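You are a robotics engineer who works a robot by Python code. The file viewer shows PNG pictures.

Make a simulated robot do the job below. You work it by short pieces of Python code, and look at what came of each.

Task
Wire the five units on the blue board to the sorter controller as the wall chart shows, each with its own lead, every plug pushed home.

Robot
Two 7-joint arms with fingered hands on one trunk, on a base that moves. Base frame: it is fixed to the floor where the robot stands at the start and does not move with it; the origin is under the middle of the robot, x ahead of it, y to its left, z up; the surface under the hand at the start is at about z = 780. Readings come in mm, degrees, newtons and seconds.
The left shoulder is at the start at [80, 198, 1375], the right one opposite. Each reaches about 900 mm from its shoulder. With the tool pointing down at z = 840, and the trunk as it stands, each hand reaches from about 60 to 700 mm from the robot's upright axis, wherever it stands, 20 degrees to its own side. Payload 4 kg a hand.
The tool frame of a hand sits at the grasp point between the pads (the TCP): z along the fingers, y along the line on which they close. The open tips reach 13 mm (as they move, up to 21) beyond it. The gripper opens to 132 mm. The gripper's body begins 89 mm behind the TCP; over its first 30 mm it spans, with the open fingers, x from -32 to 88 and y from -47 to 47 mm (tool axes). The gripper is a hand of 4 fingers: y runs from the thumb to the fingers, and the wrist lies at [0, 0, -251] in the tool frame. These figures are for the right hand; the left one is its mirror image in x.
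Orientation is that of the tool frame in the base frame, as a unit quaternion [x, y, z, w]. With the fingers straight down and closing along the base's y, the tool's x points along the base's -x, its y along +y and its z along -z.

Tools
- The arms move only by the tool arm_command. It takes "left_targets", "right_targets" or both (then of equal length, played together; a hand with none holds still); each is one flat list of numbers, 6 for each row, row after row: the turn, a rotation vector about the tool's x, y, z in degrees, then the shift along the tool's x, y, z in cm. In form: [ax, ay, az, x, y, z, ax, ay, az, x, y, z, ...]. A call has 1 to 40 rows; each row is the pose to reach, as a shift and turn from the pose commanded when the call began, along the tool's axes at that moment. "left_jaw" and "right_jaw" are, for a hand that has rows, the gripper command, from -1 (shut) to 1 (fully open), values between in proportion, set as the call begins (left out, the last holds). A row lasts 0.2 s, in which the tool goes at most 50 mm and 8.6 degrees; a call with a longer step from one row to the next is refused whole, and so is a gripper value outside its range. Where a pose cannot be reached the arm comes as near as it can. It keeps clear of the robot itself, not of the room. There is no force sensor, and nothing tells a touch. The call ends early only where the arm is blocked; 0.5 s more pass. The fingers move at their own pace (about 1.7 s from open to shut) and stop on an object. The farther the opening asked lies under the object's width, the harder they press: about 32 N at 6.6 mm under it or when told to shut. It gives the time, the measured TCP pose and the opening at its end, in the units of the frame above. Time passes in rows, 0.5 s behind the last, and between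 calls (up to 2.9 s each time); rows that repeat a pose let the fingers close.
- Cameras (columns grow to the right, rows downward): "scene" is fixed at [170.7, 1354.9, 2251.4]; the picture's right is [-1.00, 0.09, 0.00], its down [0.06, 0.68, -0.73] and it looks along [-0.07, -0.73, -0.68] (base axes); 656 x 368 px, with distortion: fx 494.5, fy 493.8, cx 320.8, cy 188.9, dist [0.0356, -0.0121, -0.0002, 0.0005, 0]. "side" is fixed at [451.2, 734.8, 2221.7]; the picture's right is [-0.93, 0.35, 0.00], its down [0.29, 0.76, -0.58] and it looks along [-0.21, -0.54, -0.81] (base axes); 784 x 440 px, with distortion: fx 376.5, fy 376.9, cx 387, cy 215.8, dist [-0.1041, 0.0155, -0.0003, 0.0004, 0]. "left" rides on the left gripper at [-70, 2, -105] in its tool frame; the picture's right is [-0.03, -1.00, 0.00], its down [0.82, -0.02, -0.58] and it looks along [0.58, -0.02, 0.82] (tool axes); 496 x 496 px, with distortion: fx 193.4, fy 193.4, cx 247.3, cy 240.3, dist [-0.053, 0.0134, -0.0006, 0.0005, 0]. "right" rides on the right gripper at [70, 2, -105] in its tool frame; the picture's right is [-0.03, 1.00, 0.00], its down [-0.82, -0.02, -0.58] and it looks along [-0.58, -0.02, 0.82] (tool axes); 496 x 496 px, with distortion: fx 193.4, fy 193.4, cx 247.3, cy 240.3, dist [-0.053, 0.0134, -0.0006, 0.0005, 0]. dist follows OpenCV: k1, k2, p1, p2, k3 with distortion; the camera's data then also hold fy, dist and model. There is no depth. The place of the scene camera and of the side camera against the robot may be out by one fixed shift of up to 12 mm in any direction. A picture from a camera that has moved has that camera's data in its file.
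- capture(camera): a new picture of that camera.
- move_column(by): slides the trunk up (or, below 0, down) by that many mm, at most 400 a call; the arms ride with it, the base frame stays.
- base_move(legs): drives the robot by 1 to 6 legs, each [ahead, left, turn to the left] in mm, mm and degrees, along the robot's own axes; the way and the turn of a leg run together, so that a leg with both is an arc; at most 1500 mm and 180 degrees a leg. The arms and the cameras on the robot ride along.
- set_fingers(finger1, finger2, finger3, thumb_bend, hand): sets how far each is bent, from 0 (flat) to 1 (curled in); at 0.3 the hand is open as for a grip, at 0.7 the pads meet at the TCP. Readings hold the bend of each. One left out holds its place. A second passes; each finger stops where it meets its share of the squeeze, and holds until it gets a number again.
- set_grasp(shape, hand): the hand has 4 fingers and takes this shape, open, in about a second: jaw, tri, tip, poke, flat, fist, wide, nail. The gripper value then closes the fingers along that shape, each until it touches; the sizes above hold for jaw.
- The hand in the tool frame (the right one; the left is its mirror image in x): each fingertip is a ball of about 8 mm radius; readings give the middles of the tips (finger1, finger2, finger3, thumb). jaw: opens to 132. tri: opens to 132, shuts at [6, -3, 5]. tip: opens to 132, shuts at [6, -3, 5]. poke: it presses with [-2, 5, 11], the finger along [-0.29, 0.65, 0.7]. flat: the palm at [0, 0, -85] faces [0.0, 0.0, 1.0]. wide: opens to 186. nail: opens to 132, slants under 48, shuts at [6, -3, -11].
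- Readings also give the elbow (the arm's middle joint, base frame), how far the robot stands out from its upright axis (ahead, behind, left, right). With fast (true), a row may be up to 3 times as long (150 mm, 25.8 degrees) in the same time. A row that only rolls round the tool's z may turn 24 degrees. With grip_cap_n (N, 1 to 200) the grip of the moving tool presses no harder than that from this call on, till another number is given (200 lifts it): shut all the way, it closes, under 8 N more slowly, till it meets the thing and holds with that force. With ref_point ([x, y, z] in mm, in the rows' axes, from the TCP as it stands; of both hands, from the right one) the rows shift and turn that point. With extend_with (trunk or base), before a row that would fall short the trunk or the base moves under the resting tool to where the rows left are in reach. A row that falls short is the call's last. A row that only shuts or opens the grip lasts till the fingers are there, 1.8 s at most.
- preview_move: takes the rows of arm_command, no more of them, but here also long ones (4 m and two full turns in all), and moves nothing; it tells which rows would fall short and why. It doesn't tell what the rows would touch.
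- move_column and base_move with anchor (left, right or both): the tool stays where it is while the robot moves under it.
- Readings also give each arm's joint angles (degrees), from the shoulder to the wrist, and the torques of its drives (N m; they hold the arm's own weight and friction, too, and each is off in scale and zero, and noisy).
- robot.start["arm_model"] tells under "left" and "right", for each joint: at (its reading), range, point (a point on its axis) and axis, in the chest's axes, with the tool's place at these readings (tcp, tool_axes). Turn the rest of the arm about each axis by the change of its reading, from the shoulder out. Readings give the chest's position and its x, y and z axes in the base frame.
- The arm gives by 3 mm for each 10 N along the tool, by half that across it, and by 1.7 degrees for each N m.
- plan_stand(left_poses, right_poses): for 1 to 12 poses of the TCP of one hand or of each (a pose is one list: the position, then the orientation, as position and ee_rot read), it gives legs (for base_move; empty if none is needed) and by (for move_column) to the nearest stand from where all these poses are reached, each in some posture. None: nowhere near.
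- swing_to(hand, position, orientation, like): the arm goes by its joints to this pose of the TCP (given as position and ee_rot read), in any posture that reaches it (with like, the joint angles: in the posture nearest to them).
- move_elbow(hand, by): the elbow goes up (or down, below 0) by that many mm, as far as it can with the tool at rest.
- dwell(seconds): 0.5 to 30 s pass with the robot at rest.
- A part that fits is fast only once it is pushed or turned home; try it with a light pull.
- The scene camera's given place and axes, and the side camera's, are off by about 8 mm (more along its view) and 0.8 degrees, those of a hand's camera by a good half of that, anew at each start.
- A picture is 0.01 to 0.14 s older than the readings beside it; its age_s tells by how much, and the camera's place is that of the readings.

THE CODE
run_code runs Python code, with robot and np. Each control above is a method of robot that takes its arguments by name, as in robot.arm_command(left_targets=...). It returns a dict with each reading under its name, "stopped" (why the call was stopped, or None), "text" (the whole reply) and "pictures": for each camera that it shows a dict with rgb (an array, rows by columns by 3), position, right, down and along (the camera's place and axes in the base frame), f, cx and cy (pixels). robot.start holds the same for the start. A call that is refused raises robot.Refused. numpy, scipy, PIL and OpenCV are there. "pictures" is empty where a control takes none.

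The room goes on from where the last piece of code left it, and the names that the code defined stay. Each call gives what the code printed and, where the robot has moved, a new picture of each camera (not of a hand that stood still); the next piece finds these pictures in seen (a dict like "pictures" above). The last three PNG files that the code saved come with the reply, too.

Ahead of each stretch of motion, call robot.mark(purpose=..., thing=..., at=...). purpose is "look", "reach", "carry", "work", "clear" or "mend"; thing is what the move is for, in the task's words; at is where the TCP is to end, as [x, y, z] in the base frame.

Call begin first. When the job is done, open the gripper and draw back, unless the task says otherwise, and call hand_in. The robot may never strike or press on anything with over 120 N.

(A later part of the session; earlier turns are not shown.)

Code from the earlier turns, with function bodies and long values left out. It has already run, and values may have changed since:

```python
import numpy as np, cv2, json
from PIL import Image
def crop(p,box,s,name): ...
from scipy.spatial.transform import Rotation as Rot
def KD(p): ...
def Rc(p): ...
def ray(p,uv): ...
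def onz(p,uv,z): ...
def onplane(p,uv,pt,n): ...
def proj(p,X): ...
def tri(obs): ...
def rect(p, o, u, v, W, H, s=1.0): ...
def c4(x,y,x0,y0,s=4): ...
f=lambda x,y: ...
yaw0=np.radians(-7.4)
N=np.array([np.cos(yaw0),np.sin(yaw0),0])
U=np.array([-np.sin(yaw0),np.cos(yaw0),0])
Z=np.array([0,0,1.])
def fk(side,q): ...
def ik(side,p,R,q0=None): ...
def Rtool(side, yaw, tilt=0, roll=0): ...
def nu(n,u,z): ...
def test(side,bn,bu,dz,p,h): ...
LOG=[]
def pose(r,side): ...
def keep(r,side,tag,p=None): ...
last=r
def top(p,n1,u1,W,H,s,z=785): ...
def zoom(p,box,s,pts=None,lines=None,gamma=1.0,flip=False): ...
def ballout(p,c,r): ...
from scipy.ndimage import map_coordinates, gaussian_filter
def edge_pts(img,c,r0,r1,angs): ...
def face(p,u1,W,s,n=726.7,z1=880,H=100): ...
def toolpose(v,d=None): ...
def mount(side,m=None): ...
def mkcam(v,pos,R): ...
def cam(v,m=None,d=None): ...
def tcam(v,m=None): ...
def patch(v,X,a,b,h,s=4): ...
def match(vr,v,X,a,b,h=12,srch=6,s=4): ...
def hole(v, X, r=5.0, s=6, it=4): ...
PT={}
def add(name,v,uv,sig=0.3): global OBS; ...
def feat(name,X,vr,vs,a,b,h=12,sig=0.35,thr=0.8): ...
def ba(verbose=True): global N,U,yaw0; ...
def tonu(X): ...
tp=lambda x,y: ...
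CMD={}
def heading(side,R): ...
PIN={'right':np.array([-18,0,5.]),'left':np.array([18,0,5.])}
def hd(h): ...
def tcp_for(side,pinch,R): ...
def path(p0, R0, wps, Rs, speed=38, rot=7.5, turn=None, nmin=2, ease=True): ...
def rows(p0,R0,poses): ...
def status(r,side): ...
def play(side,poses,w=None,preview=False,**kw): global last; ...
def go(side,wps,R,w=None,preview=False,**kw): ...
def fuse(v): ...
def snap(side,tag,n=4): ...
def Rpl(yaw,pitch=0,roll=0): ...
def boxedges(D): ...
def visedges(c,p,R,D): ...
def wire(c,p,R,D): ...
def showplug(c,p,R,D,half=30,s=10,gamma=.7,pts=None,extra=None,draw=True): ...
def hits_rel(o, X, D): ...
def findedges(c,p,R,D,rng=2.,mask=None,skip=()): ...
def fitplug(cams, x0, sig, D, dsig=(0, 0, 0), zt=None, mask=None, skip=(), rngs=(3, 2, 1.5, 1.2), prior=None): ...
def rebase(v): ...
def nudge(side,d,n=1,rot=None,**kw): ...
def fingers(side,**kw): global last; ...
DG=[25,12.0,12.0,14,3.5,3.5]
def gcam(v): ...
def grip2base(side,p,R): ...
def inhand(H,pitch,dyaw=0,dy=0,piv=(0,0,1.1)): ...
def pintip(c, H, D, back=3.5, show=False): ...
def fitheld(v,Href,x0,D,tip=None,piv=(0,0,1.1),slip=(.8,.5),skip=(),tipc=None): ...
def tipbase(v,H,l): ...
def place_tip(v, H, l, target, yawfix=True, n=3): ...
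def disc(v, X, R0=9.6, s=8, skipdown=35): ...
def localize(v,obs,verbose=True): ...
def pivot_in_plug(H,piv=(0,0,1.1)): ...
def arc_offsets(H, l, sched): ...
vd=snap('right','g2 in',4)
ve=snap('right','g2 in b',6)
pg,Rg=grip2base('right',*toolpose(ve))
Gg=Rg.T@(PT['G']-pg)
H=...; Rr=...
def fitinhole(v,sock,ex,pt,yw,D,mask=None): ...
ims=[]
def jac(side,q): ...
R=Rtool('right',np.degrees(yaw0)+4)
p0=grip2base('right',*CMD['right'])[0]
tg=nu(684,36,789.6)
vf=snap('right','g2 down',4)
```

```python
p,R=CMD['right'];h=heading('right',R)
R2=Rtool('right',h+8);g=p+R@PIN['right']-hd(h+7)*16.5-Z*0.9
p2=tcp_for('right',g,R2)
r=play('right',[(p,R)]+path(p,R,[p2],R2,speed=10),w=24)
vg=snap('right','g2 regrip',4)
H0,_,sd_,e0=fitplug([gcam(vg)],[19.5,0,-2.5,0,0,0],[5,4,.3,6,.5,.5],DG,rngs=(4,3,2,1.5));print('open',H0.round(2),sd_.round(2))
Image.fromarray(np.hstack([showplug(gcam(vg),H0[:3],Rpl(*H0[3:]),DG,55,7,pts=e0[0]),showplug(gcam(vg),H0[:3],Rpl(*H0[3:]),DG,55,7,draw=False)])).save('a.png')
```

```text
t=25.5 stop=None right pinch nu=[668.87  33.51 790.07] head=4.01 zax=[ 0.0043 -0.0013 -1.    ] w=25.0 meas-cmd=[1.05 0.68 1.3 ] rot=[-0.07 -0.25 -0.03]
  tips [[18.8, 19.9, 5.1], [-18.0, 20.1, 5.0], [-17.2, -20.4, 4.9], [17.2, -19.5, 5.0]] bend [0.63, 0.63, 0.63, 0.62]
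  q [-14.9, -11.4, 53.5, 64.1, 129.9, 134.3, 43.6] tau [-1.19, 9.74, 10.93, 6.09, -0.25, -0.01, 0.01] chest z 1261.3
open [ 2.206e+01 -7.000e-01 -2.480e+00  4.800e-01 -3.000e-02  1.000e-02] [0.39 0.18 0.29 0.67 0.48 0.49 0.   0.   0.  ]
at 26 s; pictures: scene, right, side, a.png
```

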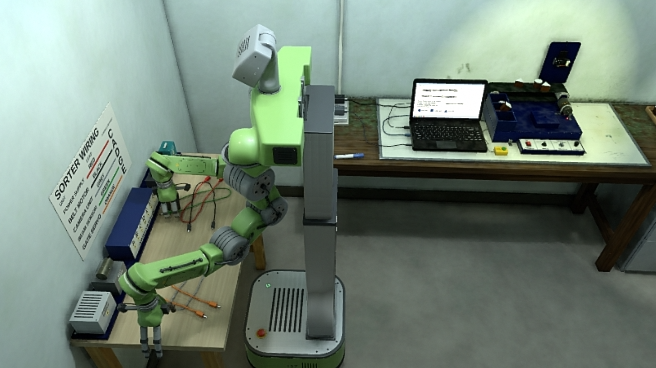

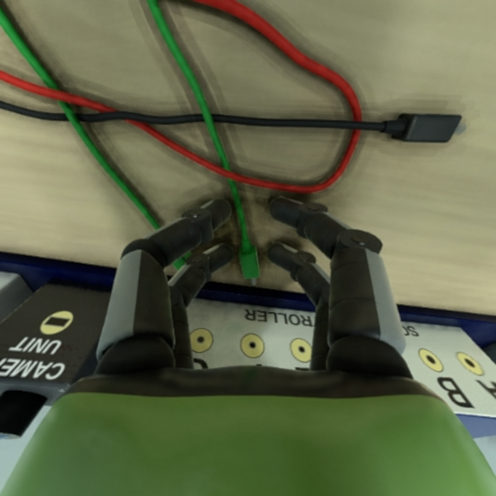

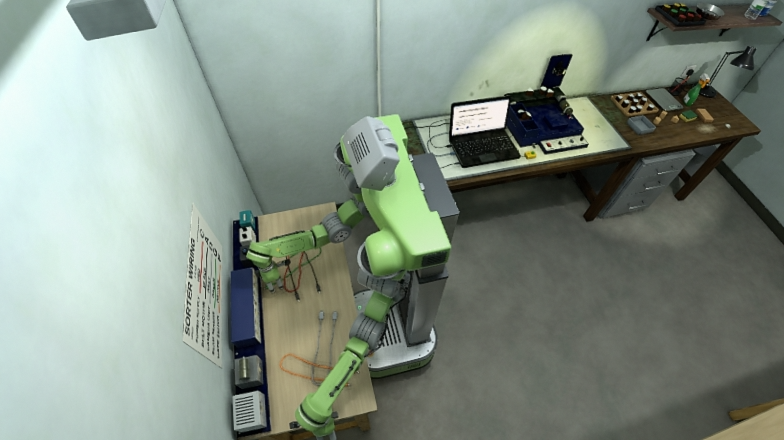

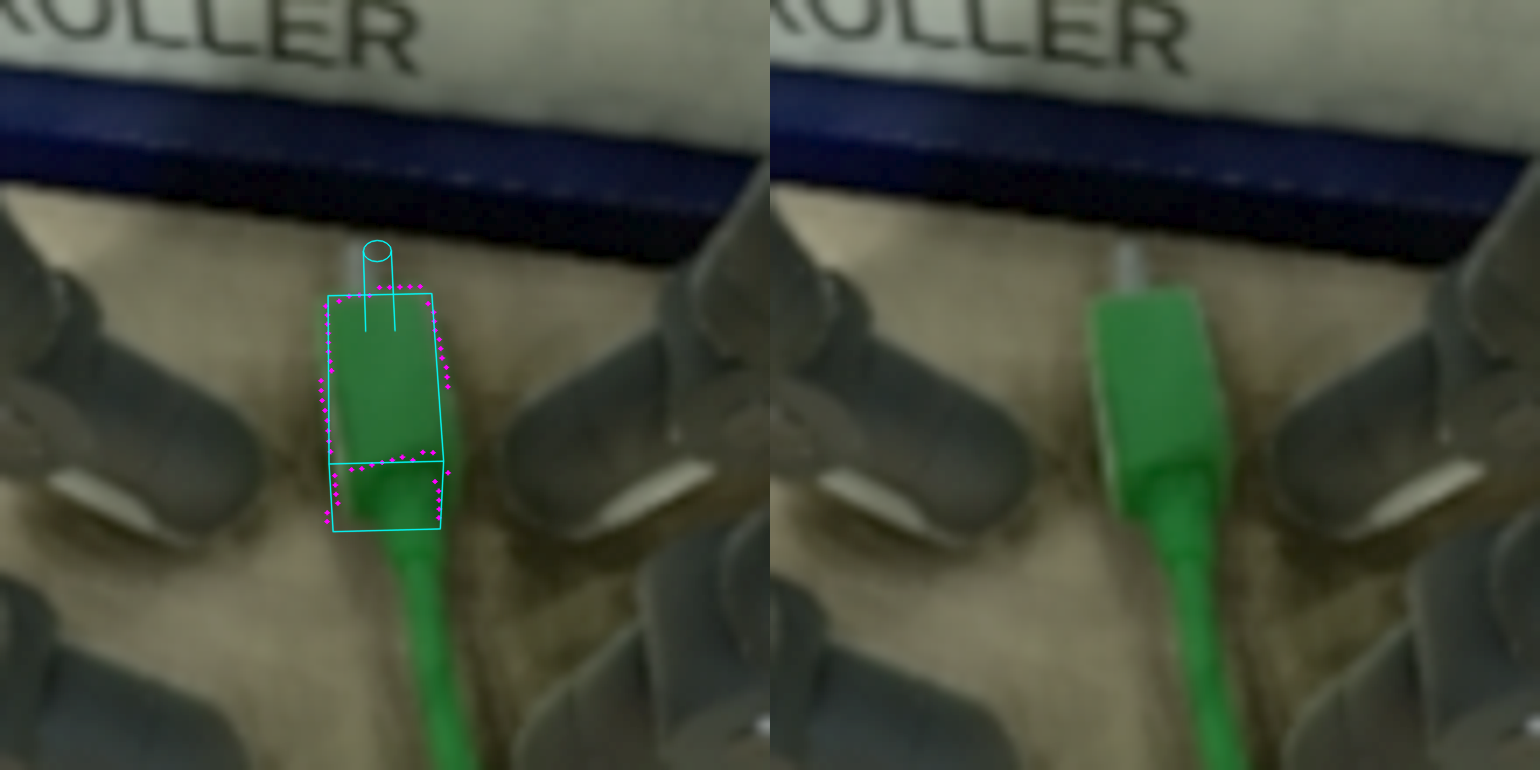

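```python
from scipy.optimize import minimize
def edgescore(c,G,x,D,mask=None):
    R=Rpl(*x[3:6]);E=boxedges(D);tot=0
    for i,f1,f2 in visedges(c,x[:3],R,D):
        sil=min(f1,f2)<=0
        if not sil and min(f1,f2)<.3: continue
        a,b=E[i][:2];t=np.linspace(.1,.9,9)[:,None];X=a+(b-a)*t
        u=proj(c,x[:3]+X@R.T);d=u[-1]-u[0];ln=np.linalg.norm(d)+1e-6;n=np.array([-d[1],d[0]])/ln
        g=np.stack([map_coordinates(G[0][...,k],[u[:,1],u[:,0]],order=1)*n[0]+map_coordinates(G[1][...,k],[u[:,1],u[:,0]],order=1)*n[1] for k in range(3)],1)
        tot+=np.linalg.norm(g.mean(0))*np.linalg.norm(b-a)*(1 if sil else .7)*(1 if (a[2]>0 and b[2]>0) else .5)
    return tot
def coarse(c,x0,D,free=(0,1,3),span=(4,4,12),sig=1.0):
    im=gaussian_filter(np.sqrt(c['rgb'].astype(float)),(sig,sig,0));G=(np.gradient(im,axis=1),np.gradient(im,axis=0))
    x0=np.array(x0,float);free=list(free);span=np.array(span,float)
    def f_(y):
        x=x0.copy();x[free]+=y*span;return -edgescore(c,G,x,D)
    import itertools
    st=sorted([(f_(np.array(y)),y) for y in itertools.product(*[np.linspace(-1,1,5)]*len(free))])[:3]
    best=min([minimize(f_,y,method='Nelder-Mead',options=dict(xatol=.01,fatol=.01,initial_simplex=np.array(y)+np.vstack([np.zeros(len(free)),.25*np.eye(len(free))]))) for _,y in st],key=lambda s:s.fun)
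    x=x0.copy();x[free]+=best.x*span;return x
x=coarse(gcam(vg),[21,0,-2.5,0,0,0],DG);print(x.round(2))
H0,_,sd_,e0=fitplug([gcam(vg)],x,[5,4,.3,6,.5,.5],DG,rngs=(1.2,1.2));print('open',H0.round(2),sd_.round(2))
p,R=CMD['right'];pg,Rg=grip2base('right',p,R)
tgt=H0[:3]-Rpl(*H0[3:])[:,0]*19.5;d=Rg@np.array([tgt[0],tgt[1],0]);print(tonu(d))
r=nudge('right',d)
def shut(side,w,**kw):
    p,R=CMD[side];return play(side,[(p,R)],w=w,**kw)
r=shut('right',4.5)
vh=snap('right','g2 jaw',4)
x=coarse(gcam(vh),[19.5,0,-2.5,3,0,0],DG,span=(2,2,6))
H1,_,sd_,e1=fitplug([gcam(vh)],x,[5,4,.3,6,.5,.5],DG,rngs=(1.2,1.2));print('closed',H1.round(2),sd_.round(2))
Image.fromarray(np.hstack([showplug(gcam(vg),H0[:3],Rpl(*H0[3:]),DG,55,7,pts=e0[0]),showplug(gcam(vh),H1[:3],Rpl(*H1[3:]),DG,55,7,pts=e1[0])])).save('a.png')
```

```text
[22.54 -1.15 -2.5   2.11  0.    0.  ]
open [22.28 -0.37 -2.52  6.29  0.   -0.04] [0.38 0.13 0.29 0.52 0.47 0.46 0.   0.   0.  ]
[ 3.35857486e+00 -1.84726003e+00  6.22330632e-19]
t=26.2 stop=None right pinch nu=[671.69  30.58 789.54] head=4.01 zax=[ 2.e-03  3.e-04 -1.e+00] w=25.0 meas-cmd=[ 0.52 -0.41  0.8 ] rot=[ 0.02 -0.11 -0.03]
  tips [[18.8, 19.9, 5.1], [-18.0, 20.1, 5.0], [-17.2, -20.4, 4.9], [17.2, -19.5, 5.0]] bend [0.63, 0.63, 0.63, 0.62]
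  q [-14.5, -10.5, 53.1, 63.3, 130.1, 134.2, 43.2] tau [-1.17, 9.2, 11.08, 6.69, -0.26, -0.33, 0.12] chest z 1261.3
t=27.5 stop=None right pinch nu=[671.9   30.6  789.27] head=4.01 zax=[ 0.0043 -0.0013 -1.    ] w=7.1 meas-cmd=[ 0.72 -0.39  0.5 ] rot=[-0.07 -0.25 -0.03]
  tips [[18.6, 3.9, 1.8], [-18.1, 11.8, 5.0], [-17.0, -9.8, 5.0], [18.0, -5.2, 3.2]] bend [0.73, 0.68, 0.69, 0.69]
  q [-14.5, -10.5, 53.1, 63.4, 130.1, 134.1, 43.4] tau [-1.18, 9.85, 11.12, 6.56, -0.14, -0.11, 0.1] chest z 1261.3
closed [18.98  1.43 -2.52 -0.27 -0.09 -0.05] [0.35 0.17 0.3  0.68 0.47 0.5  0.   0.   0.  ]
at 27 s; pictures: scene, right, side, a.png
```

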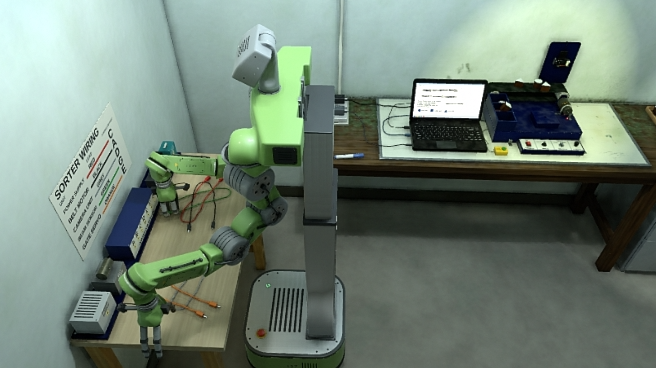

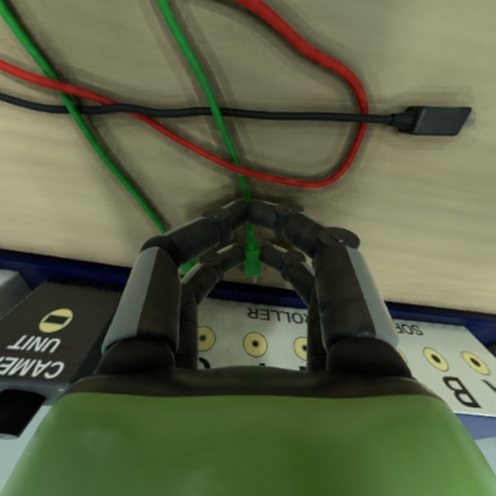

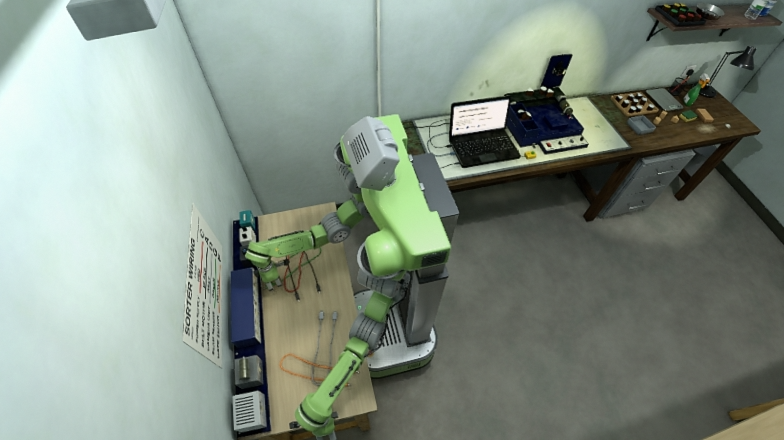

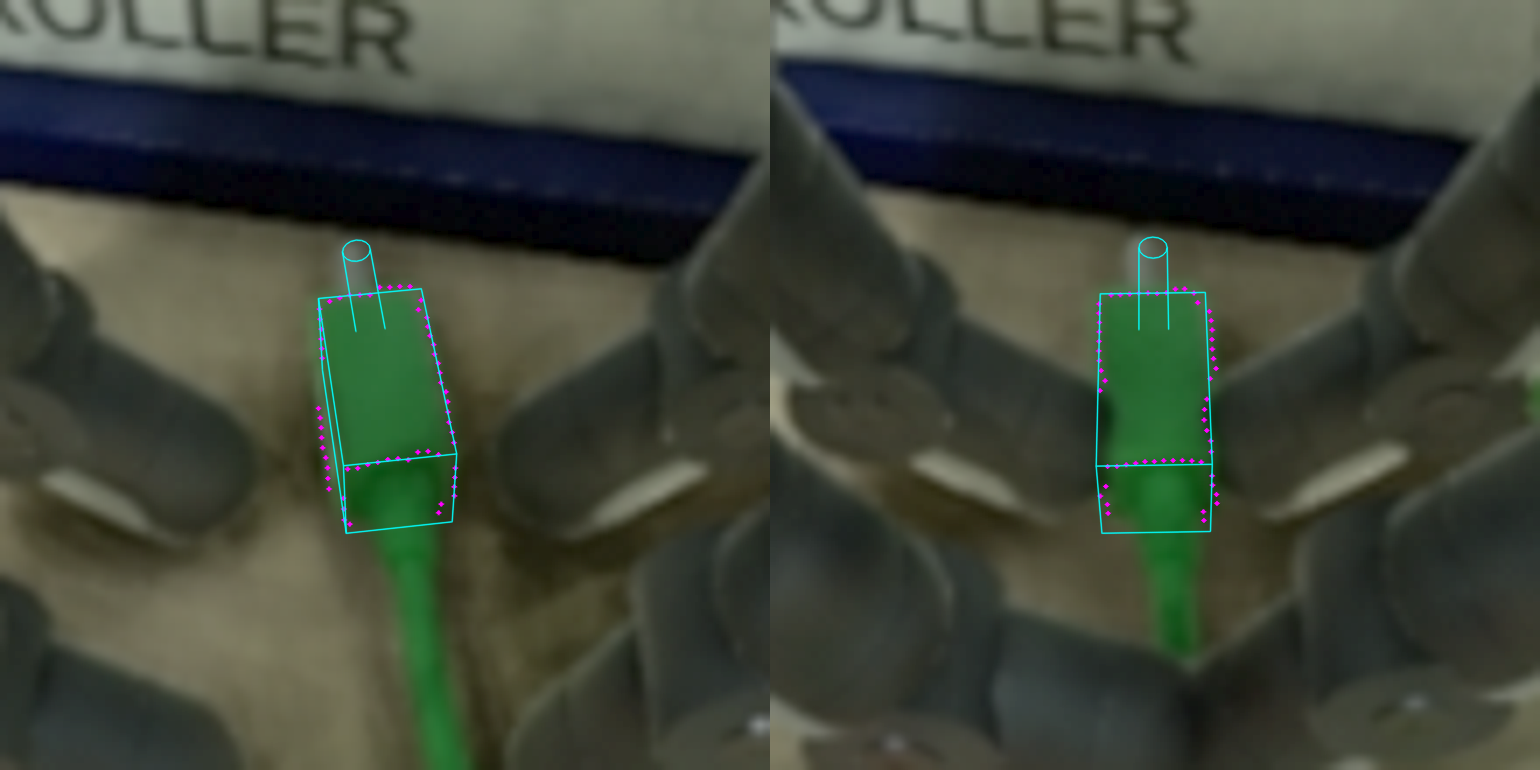

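```python
def piv_of(v):
    t=v['tips'][1:3].mean(0)-PIN[v['side']];q=Rtool(v['side'],0)@t;return np.array([0,q[1],q[2]])
H1=np.array([18.98,1.9,-2.52,2.5,0,0])
R=Rtool('right',np.degrees(yaw0)-1.5);Rg=R@Rtool('right',0).T
tg=PT['G']-N*8-Rg@(H1[:3]+Rpl(*H1[3:])[:,0]*13.3)
p0=grip2base('right',*CMD['right'])[0]
robot.mark(purpose='carry',thing='green lead plug to socket G',at=tcp_for('right',tg,R).tolist())
r=go('right',[p0+Z*30,tg],R,speed=16)
vi=snap('right','g2 pre G 2',1);vj=snap('right','g2 pre G 3',4)
Image.fromarray(np.hstack([showplug(gcam(vi),H1[:3],Rpl(*H1[3:]),DG,50,8,draw=False),showplug(gcam(vj),H1[:3],Rpl(*H1[3:]),DG,50,8)])).save('a.png')
```

```text
t=29.0 stop=None right pinch nu=[682.46   2.85 831.1 ] head=-9.29 zax=[ 0.0059  0.0023 -1.    ] w=4.4 meas-cmd=[-1.41 -0.35 -1.37] rot=[ 0.13 -0.34  0.16]
  tips [[18.3, 9.9, 5.4], [-17.7, 11.4, 6.0], [-17.7, -12.7, 5.9], [18.1, -10.5, 4.9]] bend [0.69, 0.67, 0.67, 0.69]
  q [-10.8, -10.5, 59.2, 62.5, 123.3, 143.8, 45.9] tau [-0.66, 11.09, 11.69, 6.6, -0.22, -0.22, 0.04] chest z 1261.3
at 29 s; pictures: scene, right, side, a.png
```

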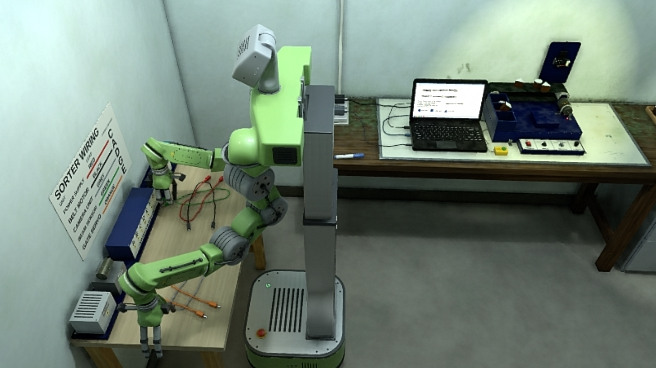

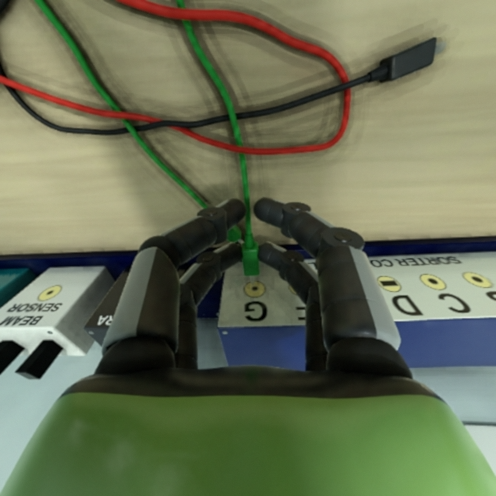

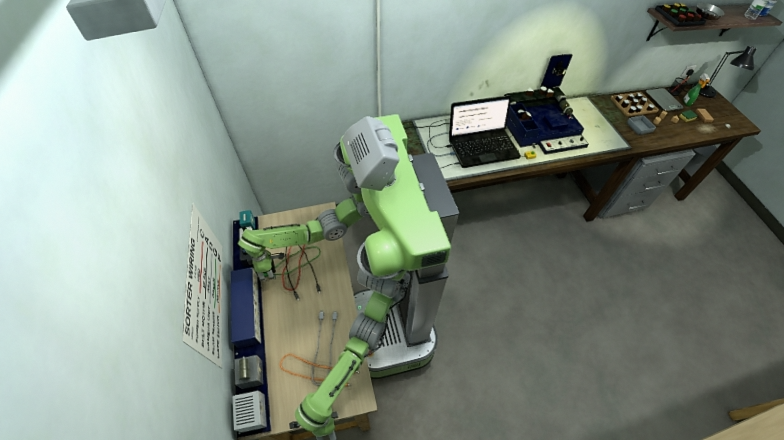

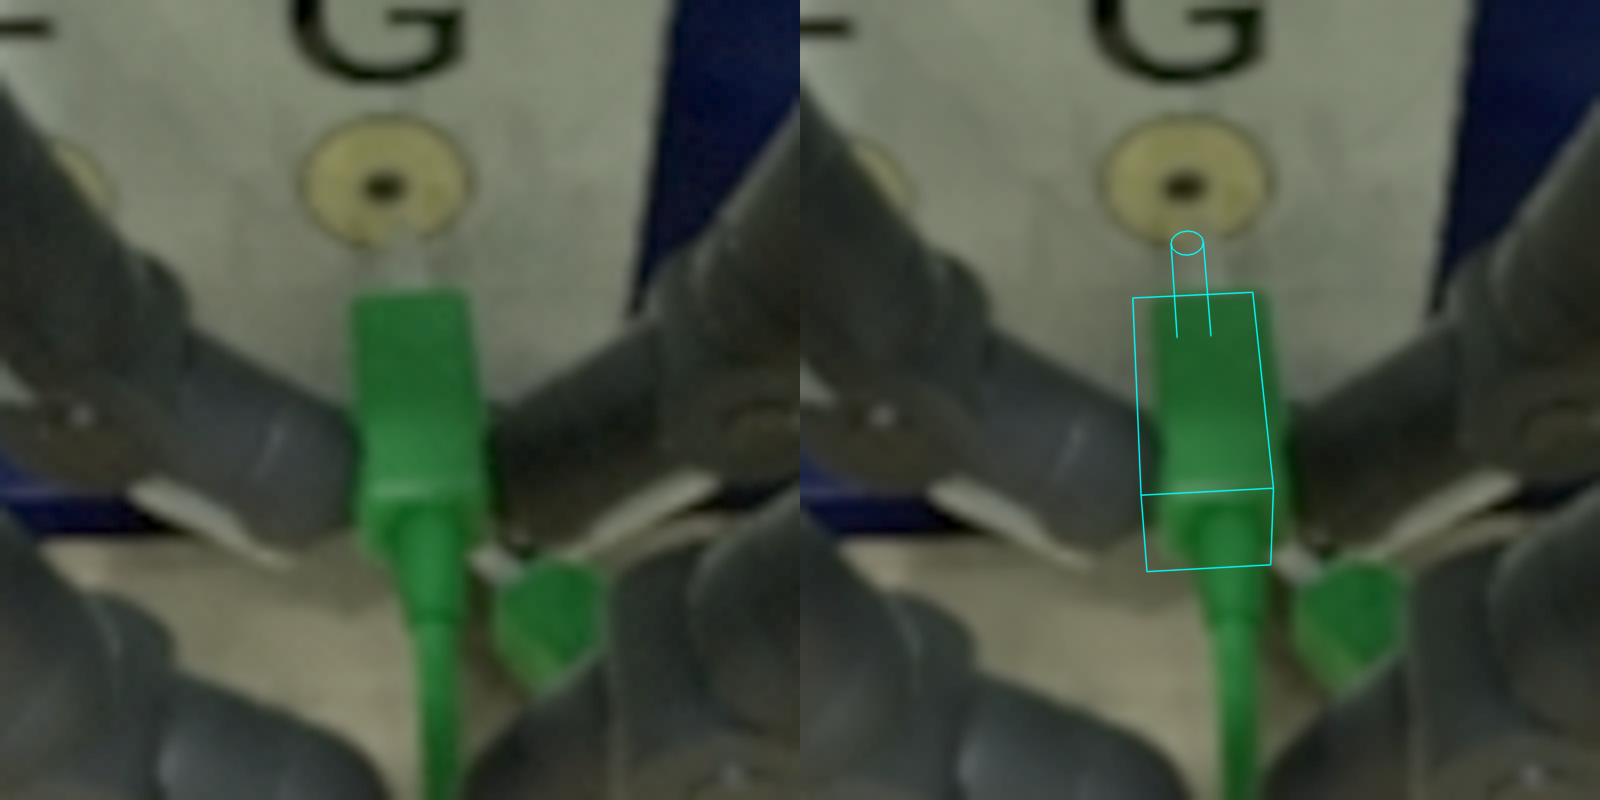

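```python
ycc=cv2.cvtColor(vj['rgb'],cv2.COLOR_RGB2YCrCb)
Image.fromarray(np.hstack([zoom({'rgb':np.dstack([cv2.normalize(ycc[215:300,225:280,k],None,0,255,cv2.NORM_MINMAX)]*3)},(0,0,55,85),10,flip=True) for k in range(3)])).save('b.png')
def sockloc(v,ks,ref=None,discs=()):
    ob={}
    for k in ks: ob[k]=hole(v,PT[k],r=8 if k in('D','cam') else 5)
    for k in discs: ob[k]=disc(v,PT[k])[0]+DISCOFF
    localize(v,ob);return ob
DISCOFF=np.array([0.05,-0.35])
ob=sockloc(vj,['G','C','D','B','beam'])
Hx=inhand(H1,5,0,-2,piv=(0,0,0));
H2,e=fitheld(vj,H1,Hx,DG,piv=piv_of(vh)*[0,0,1],slip=(.6,.6))
print('tip-G',tonu(tipbase(vj,H2,13.3)-PT['G']).round(2))
Image.fromarray(np.hstack([showplug(gcam(vj),H2[:3],Rpl(*H2[3:]),DG,40,10,pts=e),showplug(gcam(vj),H2[:3],Rpl(*H2[3:]),DG,40,10,draw=False)])).save('a.png')
```

```text
loc [-0.13 -0.12  0.25] {'G': [-0.2, 0.03], 'C': [0.02, -0.03], 'D': [0.31, -0.06], 'B': [-0.13, -0.03], 'beam': [0.01, 0.12]}
held [19.03  0.3  -1.89  3.02  2.58 -0.71] pivot in plug [-18.92   0.67   2.76] was [-19.04  -1.07   2.52] sd [0.39 0.25 0.39 1.03 0.76 1.65]
tip-G [-8.92 -1.4   0.52]
at 29 s; pictures: b.png, a.png
```

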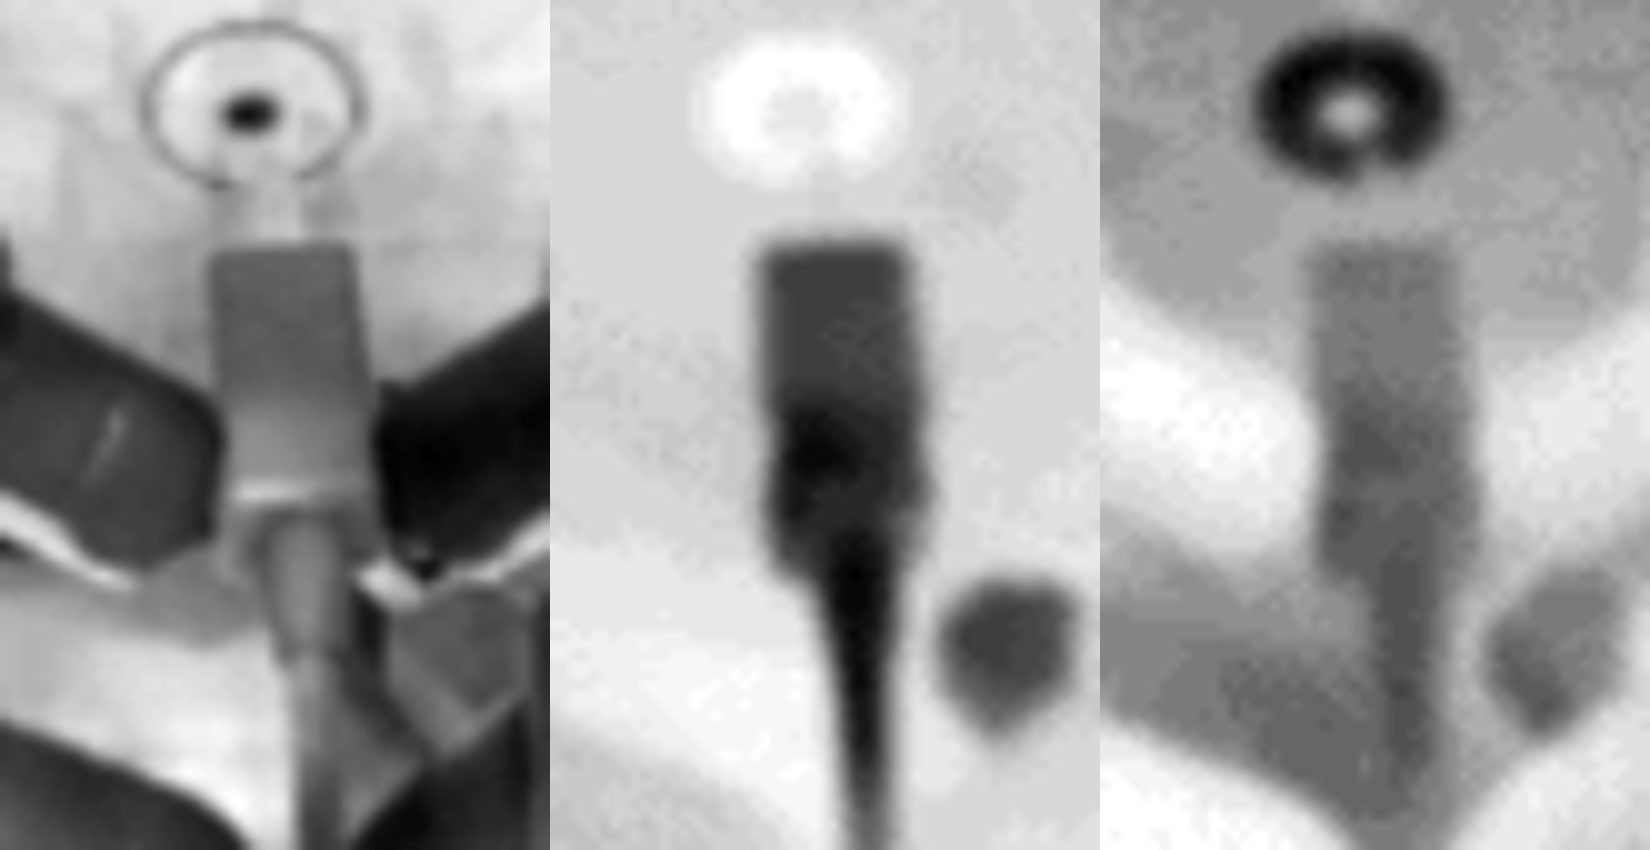

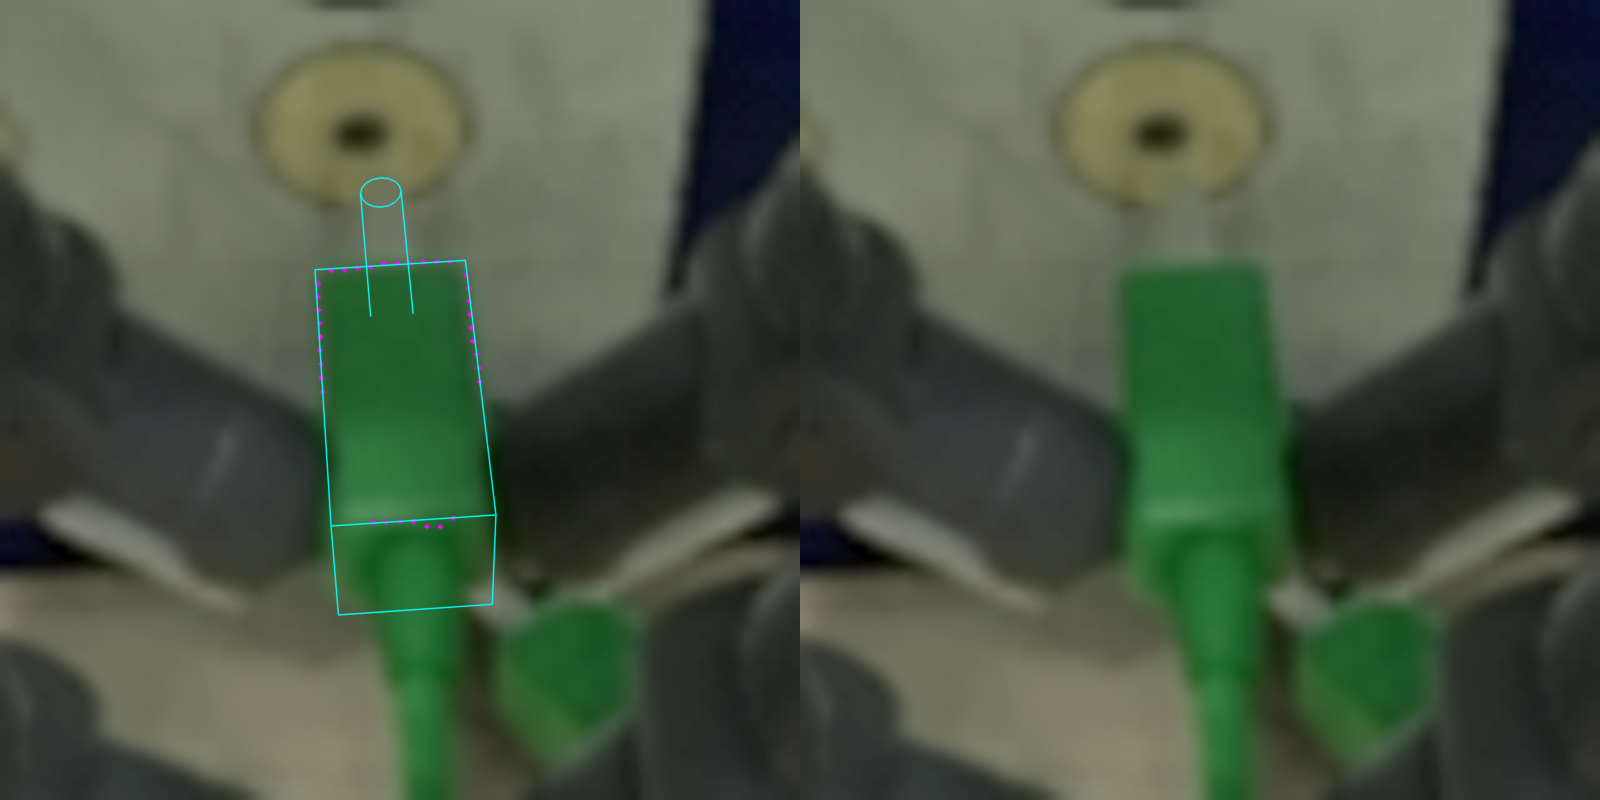

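```python
def align(v,H,l,target,w=None,n=2,maxtilt=8):
    # turn the hand so the plug is square to the panel, and put the point l ahead of its face on target
    side=v['side'];p,R=toolpose(v);pg,Rg=grip2base(side,p,R);tp_=tipbase(v,H,l)
    ax=Rg@Rpl(*H[3:])[:,0];yaw=np.degrees(np.arctan2(ax@U,ax@N));pit=np.degrees(np.arcsin(ax[2]))
    tilt0=np.degrees(np.arcsin(Rg[2,0]));dp=np.clip(tilt0-pit,-maxtilt,maxtilt)-tilt0
    Rd=Rot.from_rotvec(-U*np.radians(dp)).as_matrix()@Rot.from_euler('z',-yaw,degrees=True).as_matrix()
    print('plug yaw %.1f pitch %.1f -> tilt by %.1f'%(yaw,pit,dp))
    CMD[side]=(p,R)
    return play(side,path(p,R,[target+Rd@(p-tp_)],Rd@R,nmin=n,speed=10),w=w)
r=align(vj,H2,13.3,PT['G']-N*3.8,w=0)
vk=snap('right','g2 near G 2',4)
ob=sockloc(vk,['G','C','D','beam'])
H3,e=fitheld(vk,H2,H2,DG,piv=(0,0,-.5),slip=(.6,.6))
print('tip-G',tonu(tipbase(vk,H3,13.3)-PT['G']).round(2))
def chroma(c,H,D,half=25,s=12):
    y=cv2.cvtColor(c['rgb'],cv2.COLOR_RGB2YCrCb)[...,2].astype(float);q=proj(c,H[:3]+Rpl(*H[3:])[:,0]*8)
    sub=y[int(q[1])-half:int(q[1])+half,int(q[0])-half:int(q[0])+half]
    cc=dict(c);cc['rgb']=np.dstack([np.clip((y-sub.min())/(np.percentile(sub,90)-sub.min())*230,0,255).astype(np.uint8)]*3)
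    return cc
Image.fromarray(np.hstack([showplug(gcam(vk),H3[:3],Rpl(*H3[3:]),DG,40,8,pts=np.vstack([e,proj(cam(vk),PT['G'])])),showplug(gcam(vk),H3[:3],Rpl(*H3[3:]),DG,40,8,draw=False),showplug(chroma(gcam(vk),H3,DG),H3[:3],Rpl(*H3[3:]),DG,40,8,gamma=1)])).save('a.png')
```

```text
plug yaw 1.8 pitch 2.9 -> tilt by -2.9
t=30.3 stop=None right pinch nu=[687.72   5.08 835.15] head=-11.03 zax=[-0.0479 -0.002  -0.9988] w=1.5 meas-cmd=[-0.41 -0.35  2.6 ] rot=[-0.2   0.17 -0.05]
  tips [[18.5, 5.4, 3.8], [-18.2, 10.4, 5.0], [-17.8, -12.4, 4.7], [18.3, -4.0, 3.9]] bend [0.72, 0.69, 0.68, 0.72]
  q [-10.8, -6.6, 59.6, 56.8, 120.9, 147.2, 45.2] tau [-1.19, 11.19, 12.32, 7.15, -0.05, -0.15, 0.12] chest z 1261.3
loc [-0.6  -0.48 -0.12] {'G': [-1.56, 0.06], 'C': [-0.05, 0.02], 'D': [0.42, -0.11], 'beam': [0.14, -0.08]}
held [19.73  0.3   0.47  3.79  8.31 -0.91] pivot in plug [-19.64   0.97   1.91] was [-18.94   0.68   2.26] sd [0.4  0.29 0.43 1.41 1.04 1.84]
tip-G [-2.91 -0.7   5.07]
at 30 s; pictures: scene, right, side, a.png
```

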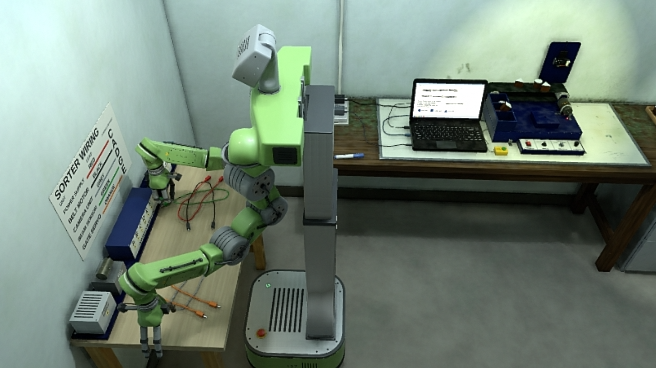

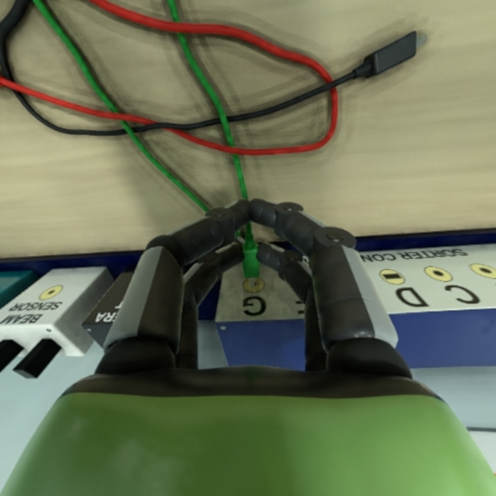

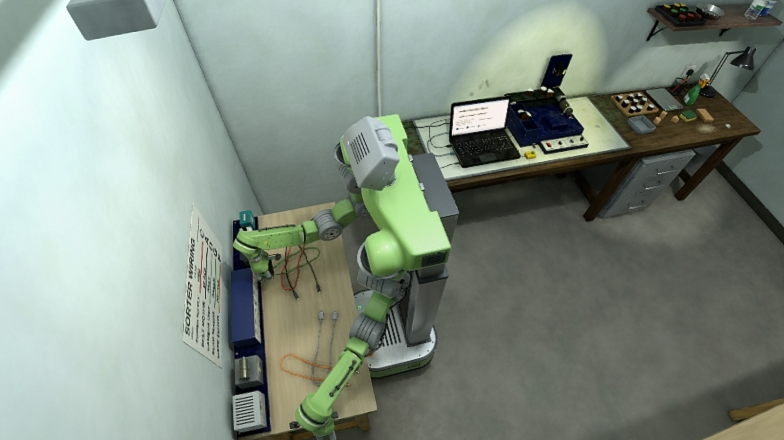

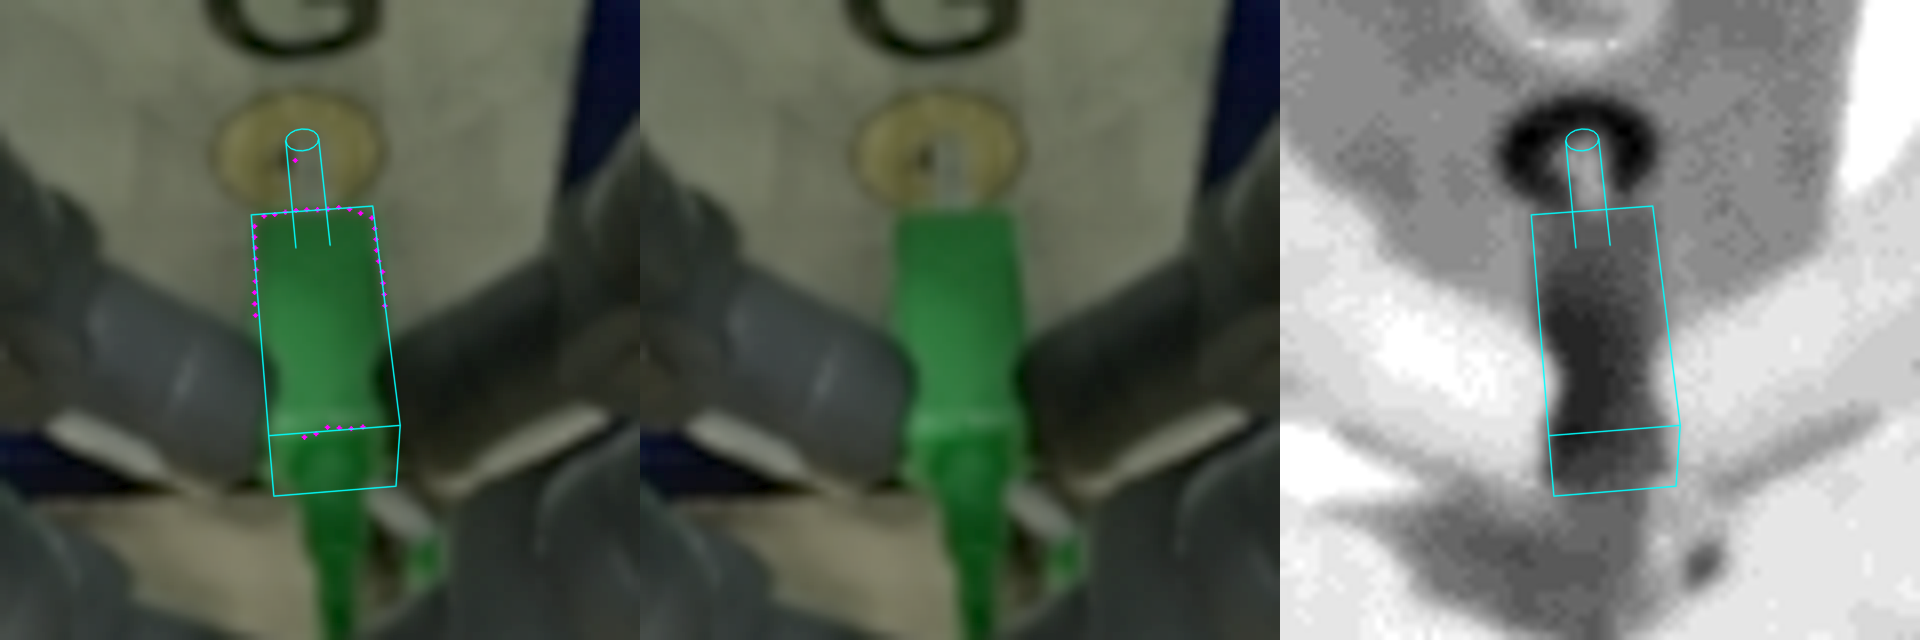

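```python
ob=sockloc(vk,['C','D','beam'],discs=['G'])
print('tip-G',tonu(tipbase(vk,H3,13.3)-PT['G']).round(2))
r=align(vk,H3,13.3,PT['G']-N*4.5,maxtilt=8.3,n=3)
vl=snap('right','g2 near G 3',4)
ob=sockloc(vl,['C','D','beam'],discs=['G'])
H4,e=fitheld(vl,H3,H3,DG,piv=(0,0,0),slip=(.4,.4))
print('tip-G',tonu(tipbase(vl,H4,13.3)-PT['G']).round(2))
def show3(v,H,D,sock,e=None,name='a.png',half=34,s=9):
    pts=[proj(cam(v),PT[sock])]+([] if e is None else list(e))
    Image.fromarray(np.hstack([showplug(gcam(v),H[:3],Rpl(*H[3:]),D,half,s,pts=pts),showplug(gcam(v),H[:3],Rpl(*H[3:]),D,half,s,draw=False),showplug(chroma(gcam(v),H,D),H[:3],Rpl(*H[3:]),D,half,s,gamma=1)])).save(name)
show3(vl,H4,DG,'G',e)
```

```text
loc [-0.56 -0.07 -0.23] {'C': [-0.15, 0.1], 'D': [0.21, -0.02], 'beam': [-0.05, -0.03], 'G': [-0.03, -0.17]}
tip-G [-2.87 -0.34  4.96]
plug yaw 0.8 pitch 5.7 -> tilt by -5.7
t=31.6 stop=None right pinch nu=[688.1    5.07 832.21] head=-11.90 zax=[-0.1476 -0.0012 -0.989 ] w=1.8 meas-cmd=[ 1.33 -0.68  0.03] rot=[ 0.08  0.18 -0.1 ]
  tips [[18.5, 5.4, 3.8], [-18.2, 10.4, 5.0], [-17.7, -11.3, 4.8], [17.7, -3.8, 3.4]] bend [0.72, 0.69, 0.68, 0.72]
  q [-10.3, -1.5, 60.8, 46.9, 117.7, 152.5, 41.5] tau [-0.76, 12.22, 12.11, 6.84, -0.14, 0.04, 0.09] chest z 1261.3
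loc [-0.52  0.41 -0.31] {'C': [-0.1, 0.0], 'D': [0.21, -0.13], 'beam': [0.04, 0.26], 'G': [-0.07, -0.22]}
held [19.66  0.3   0.73  2.05  9.1  -0.55] pivot in plug [-19.53   0.38   2.39] was [-19.56   0.96   2.4 ] sd [0.33 0.27 0.49 1.38 1.77 1.81]
tip-G [-3.6  -0.31 -0.52]
at 32 s; pictures: scene, right, side, a.png
```

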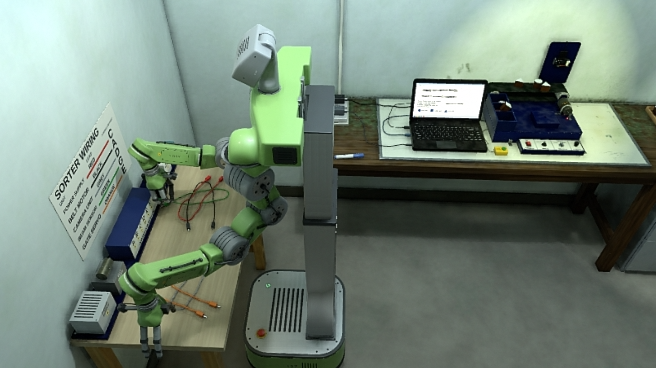

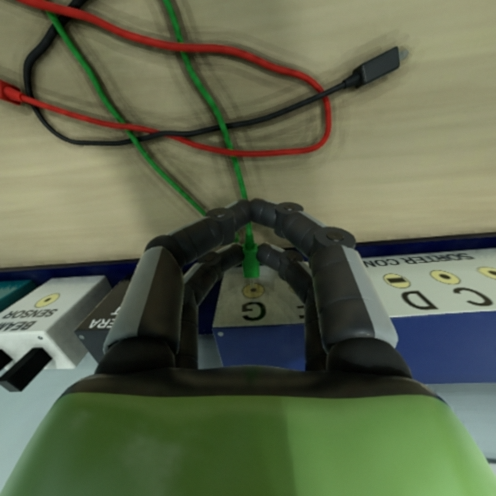

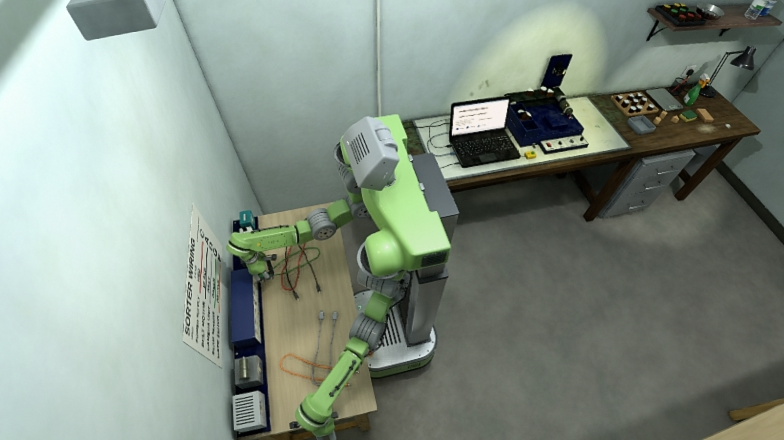

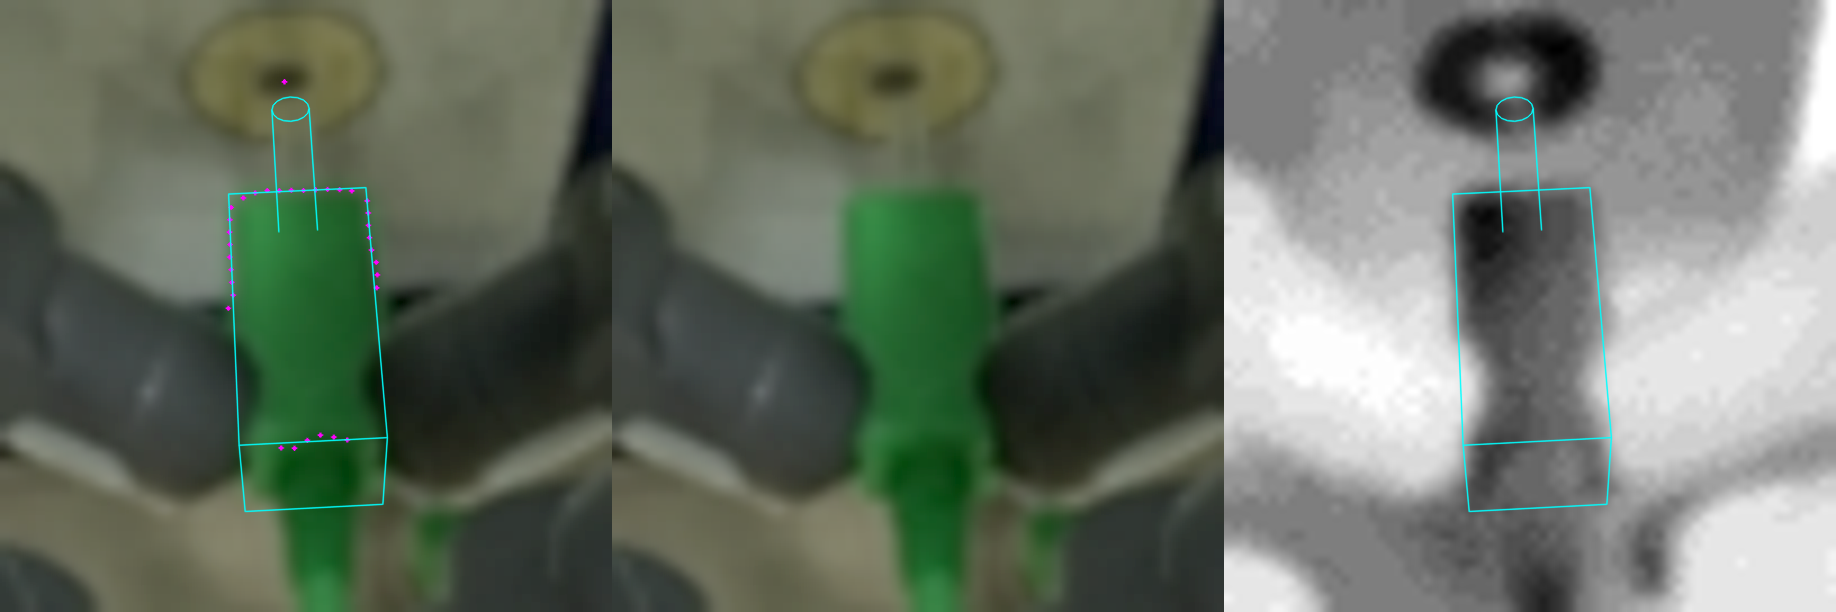

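```python
robot.mark(purpose='work',thing='green lead plug into socket G',at=(PT['G']-N*37+Z*7).tolist())
CMD['right']=toolpose(vl);p,R=CMD['right'];lat=U*.5+Z*.5
r=play('right',[(p+lat+N*k,R) for k in (1.5,5,10)])
vm=snap('right','g2 in 2',4)
ob=sockloc(vm,['C','D','beam'])
print('seen-cmd',tonu(toolpose(vm)[0]-CMD['right'][0]).round(2),'face-G if rigid',tonu(tipbase(vm,H4,0)-PT['G']).round(2))
show3(vm,H4,DG,'G')
```

```text
t=32.9 stop=None right pinch nu=[697.24   5.91 832.74] head=-12.02 zax=[-0.1516 -0.0012 -0.9884] w=1.8 meas-cmd=[-0.48 -0.48  0.9 ] rot=[ 0.04  0.17 -0.12]
  tips [[18.5, 5.4, 3.8], [-18.0, 10.3, 4.5], [-17.7, -11.3, 4.8], [17.7, -3.8, 3.4]] bend [0.72, 0.69, 0.68, 0.72]
  q [-10.2, 1.9, 58.2, 45.6, 118.4, 151.7, 42.2] tau [-0.74, 15.01, 13.12, 7.38, -0.1, -0.53, 0.08] chest z 1261.3
loc [-0.48  0.41 -1.07] {'C': [-0.14, 0.03], 'D': [0.18, -0.16], 'beam': [0.05, -0.04]}
seen-cmd [-0.72  0.46 -0.01] face-G if rigid [-7.65  1.08 -0.27]
at 33 s; pictures: scene, right, side, a.png
```

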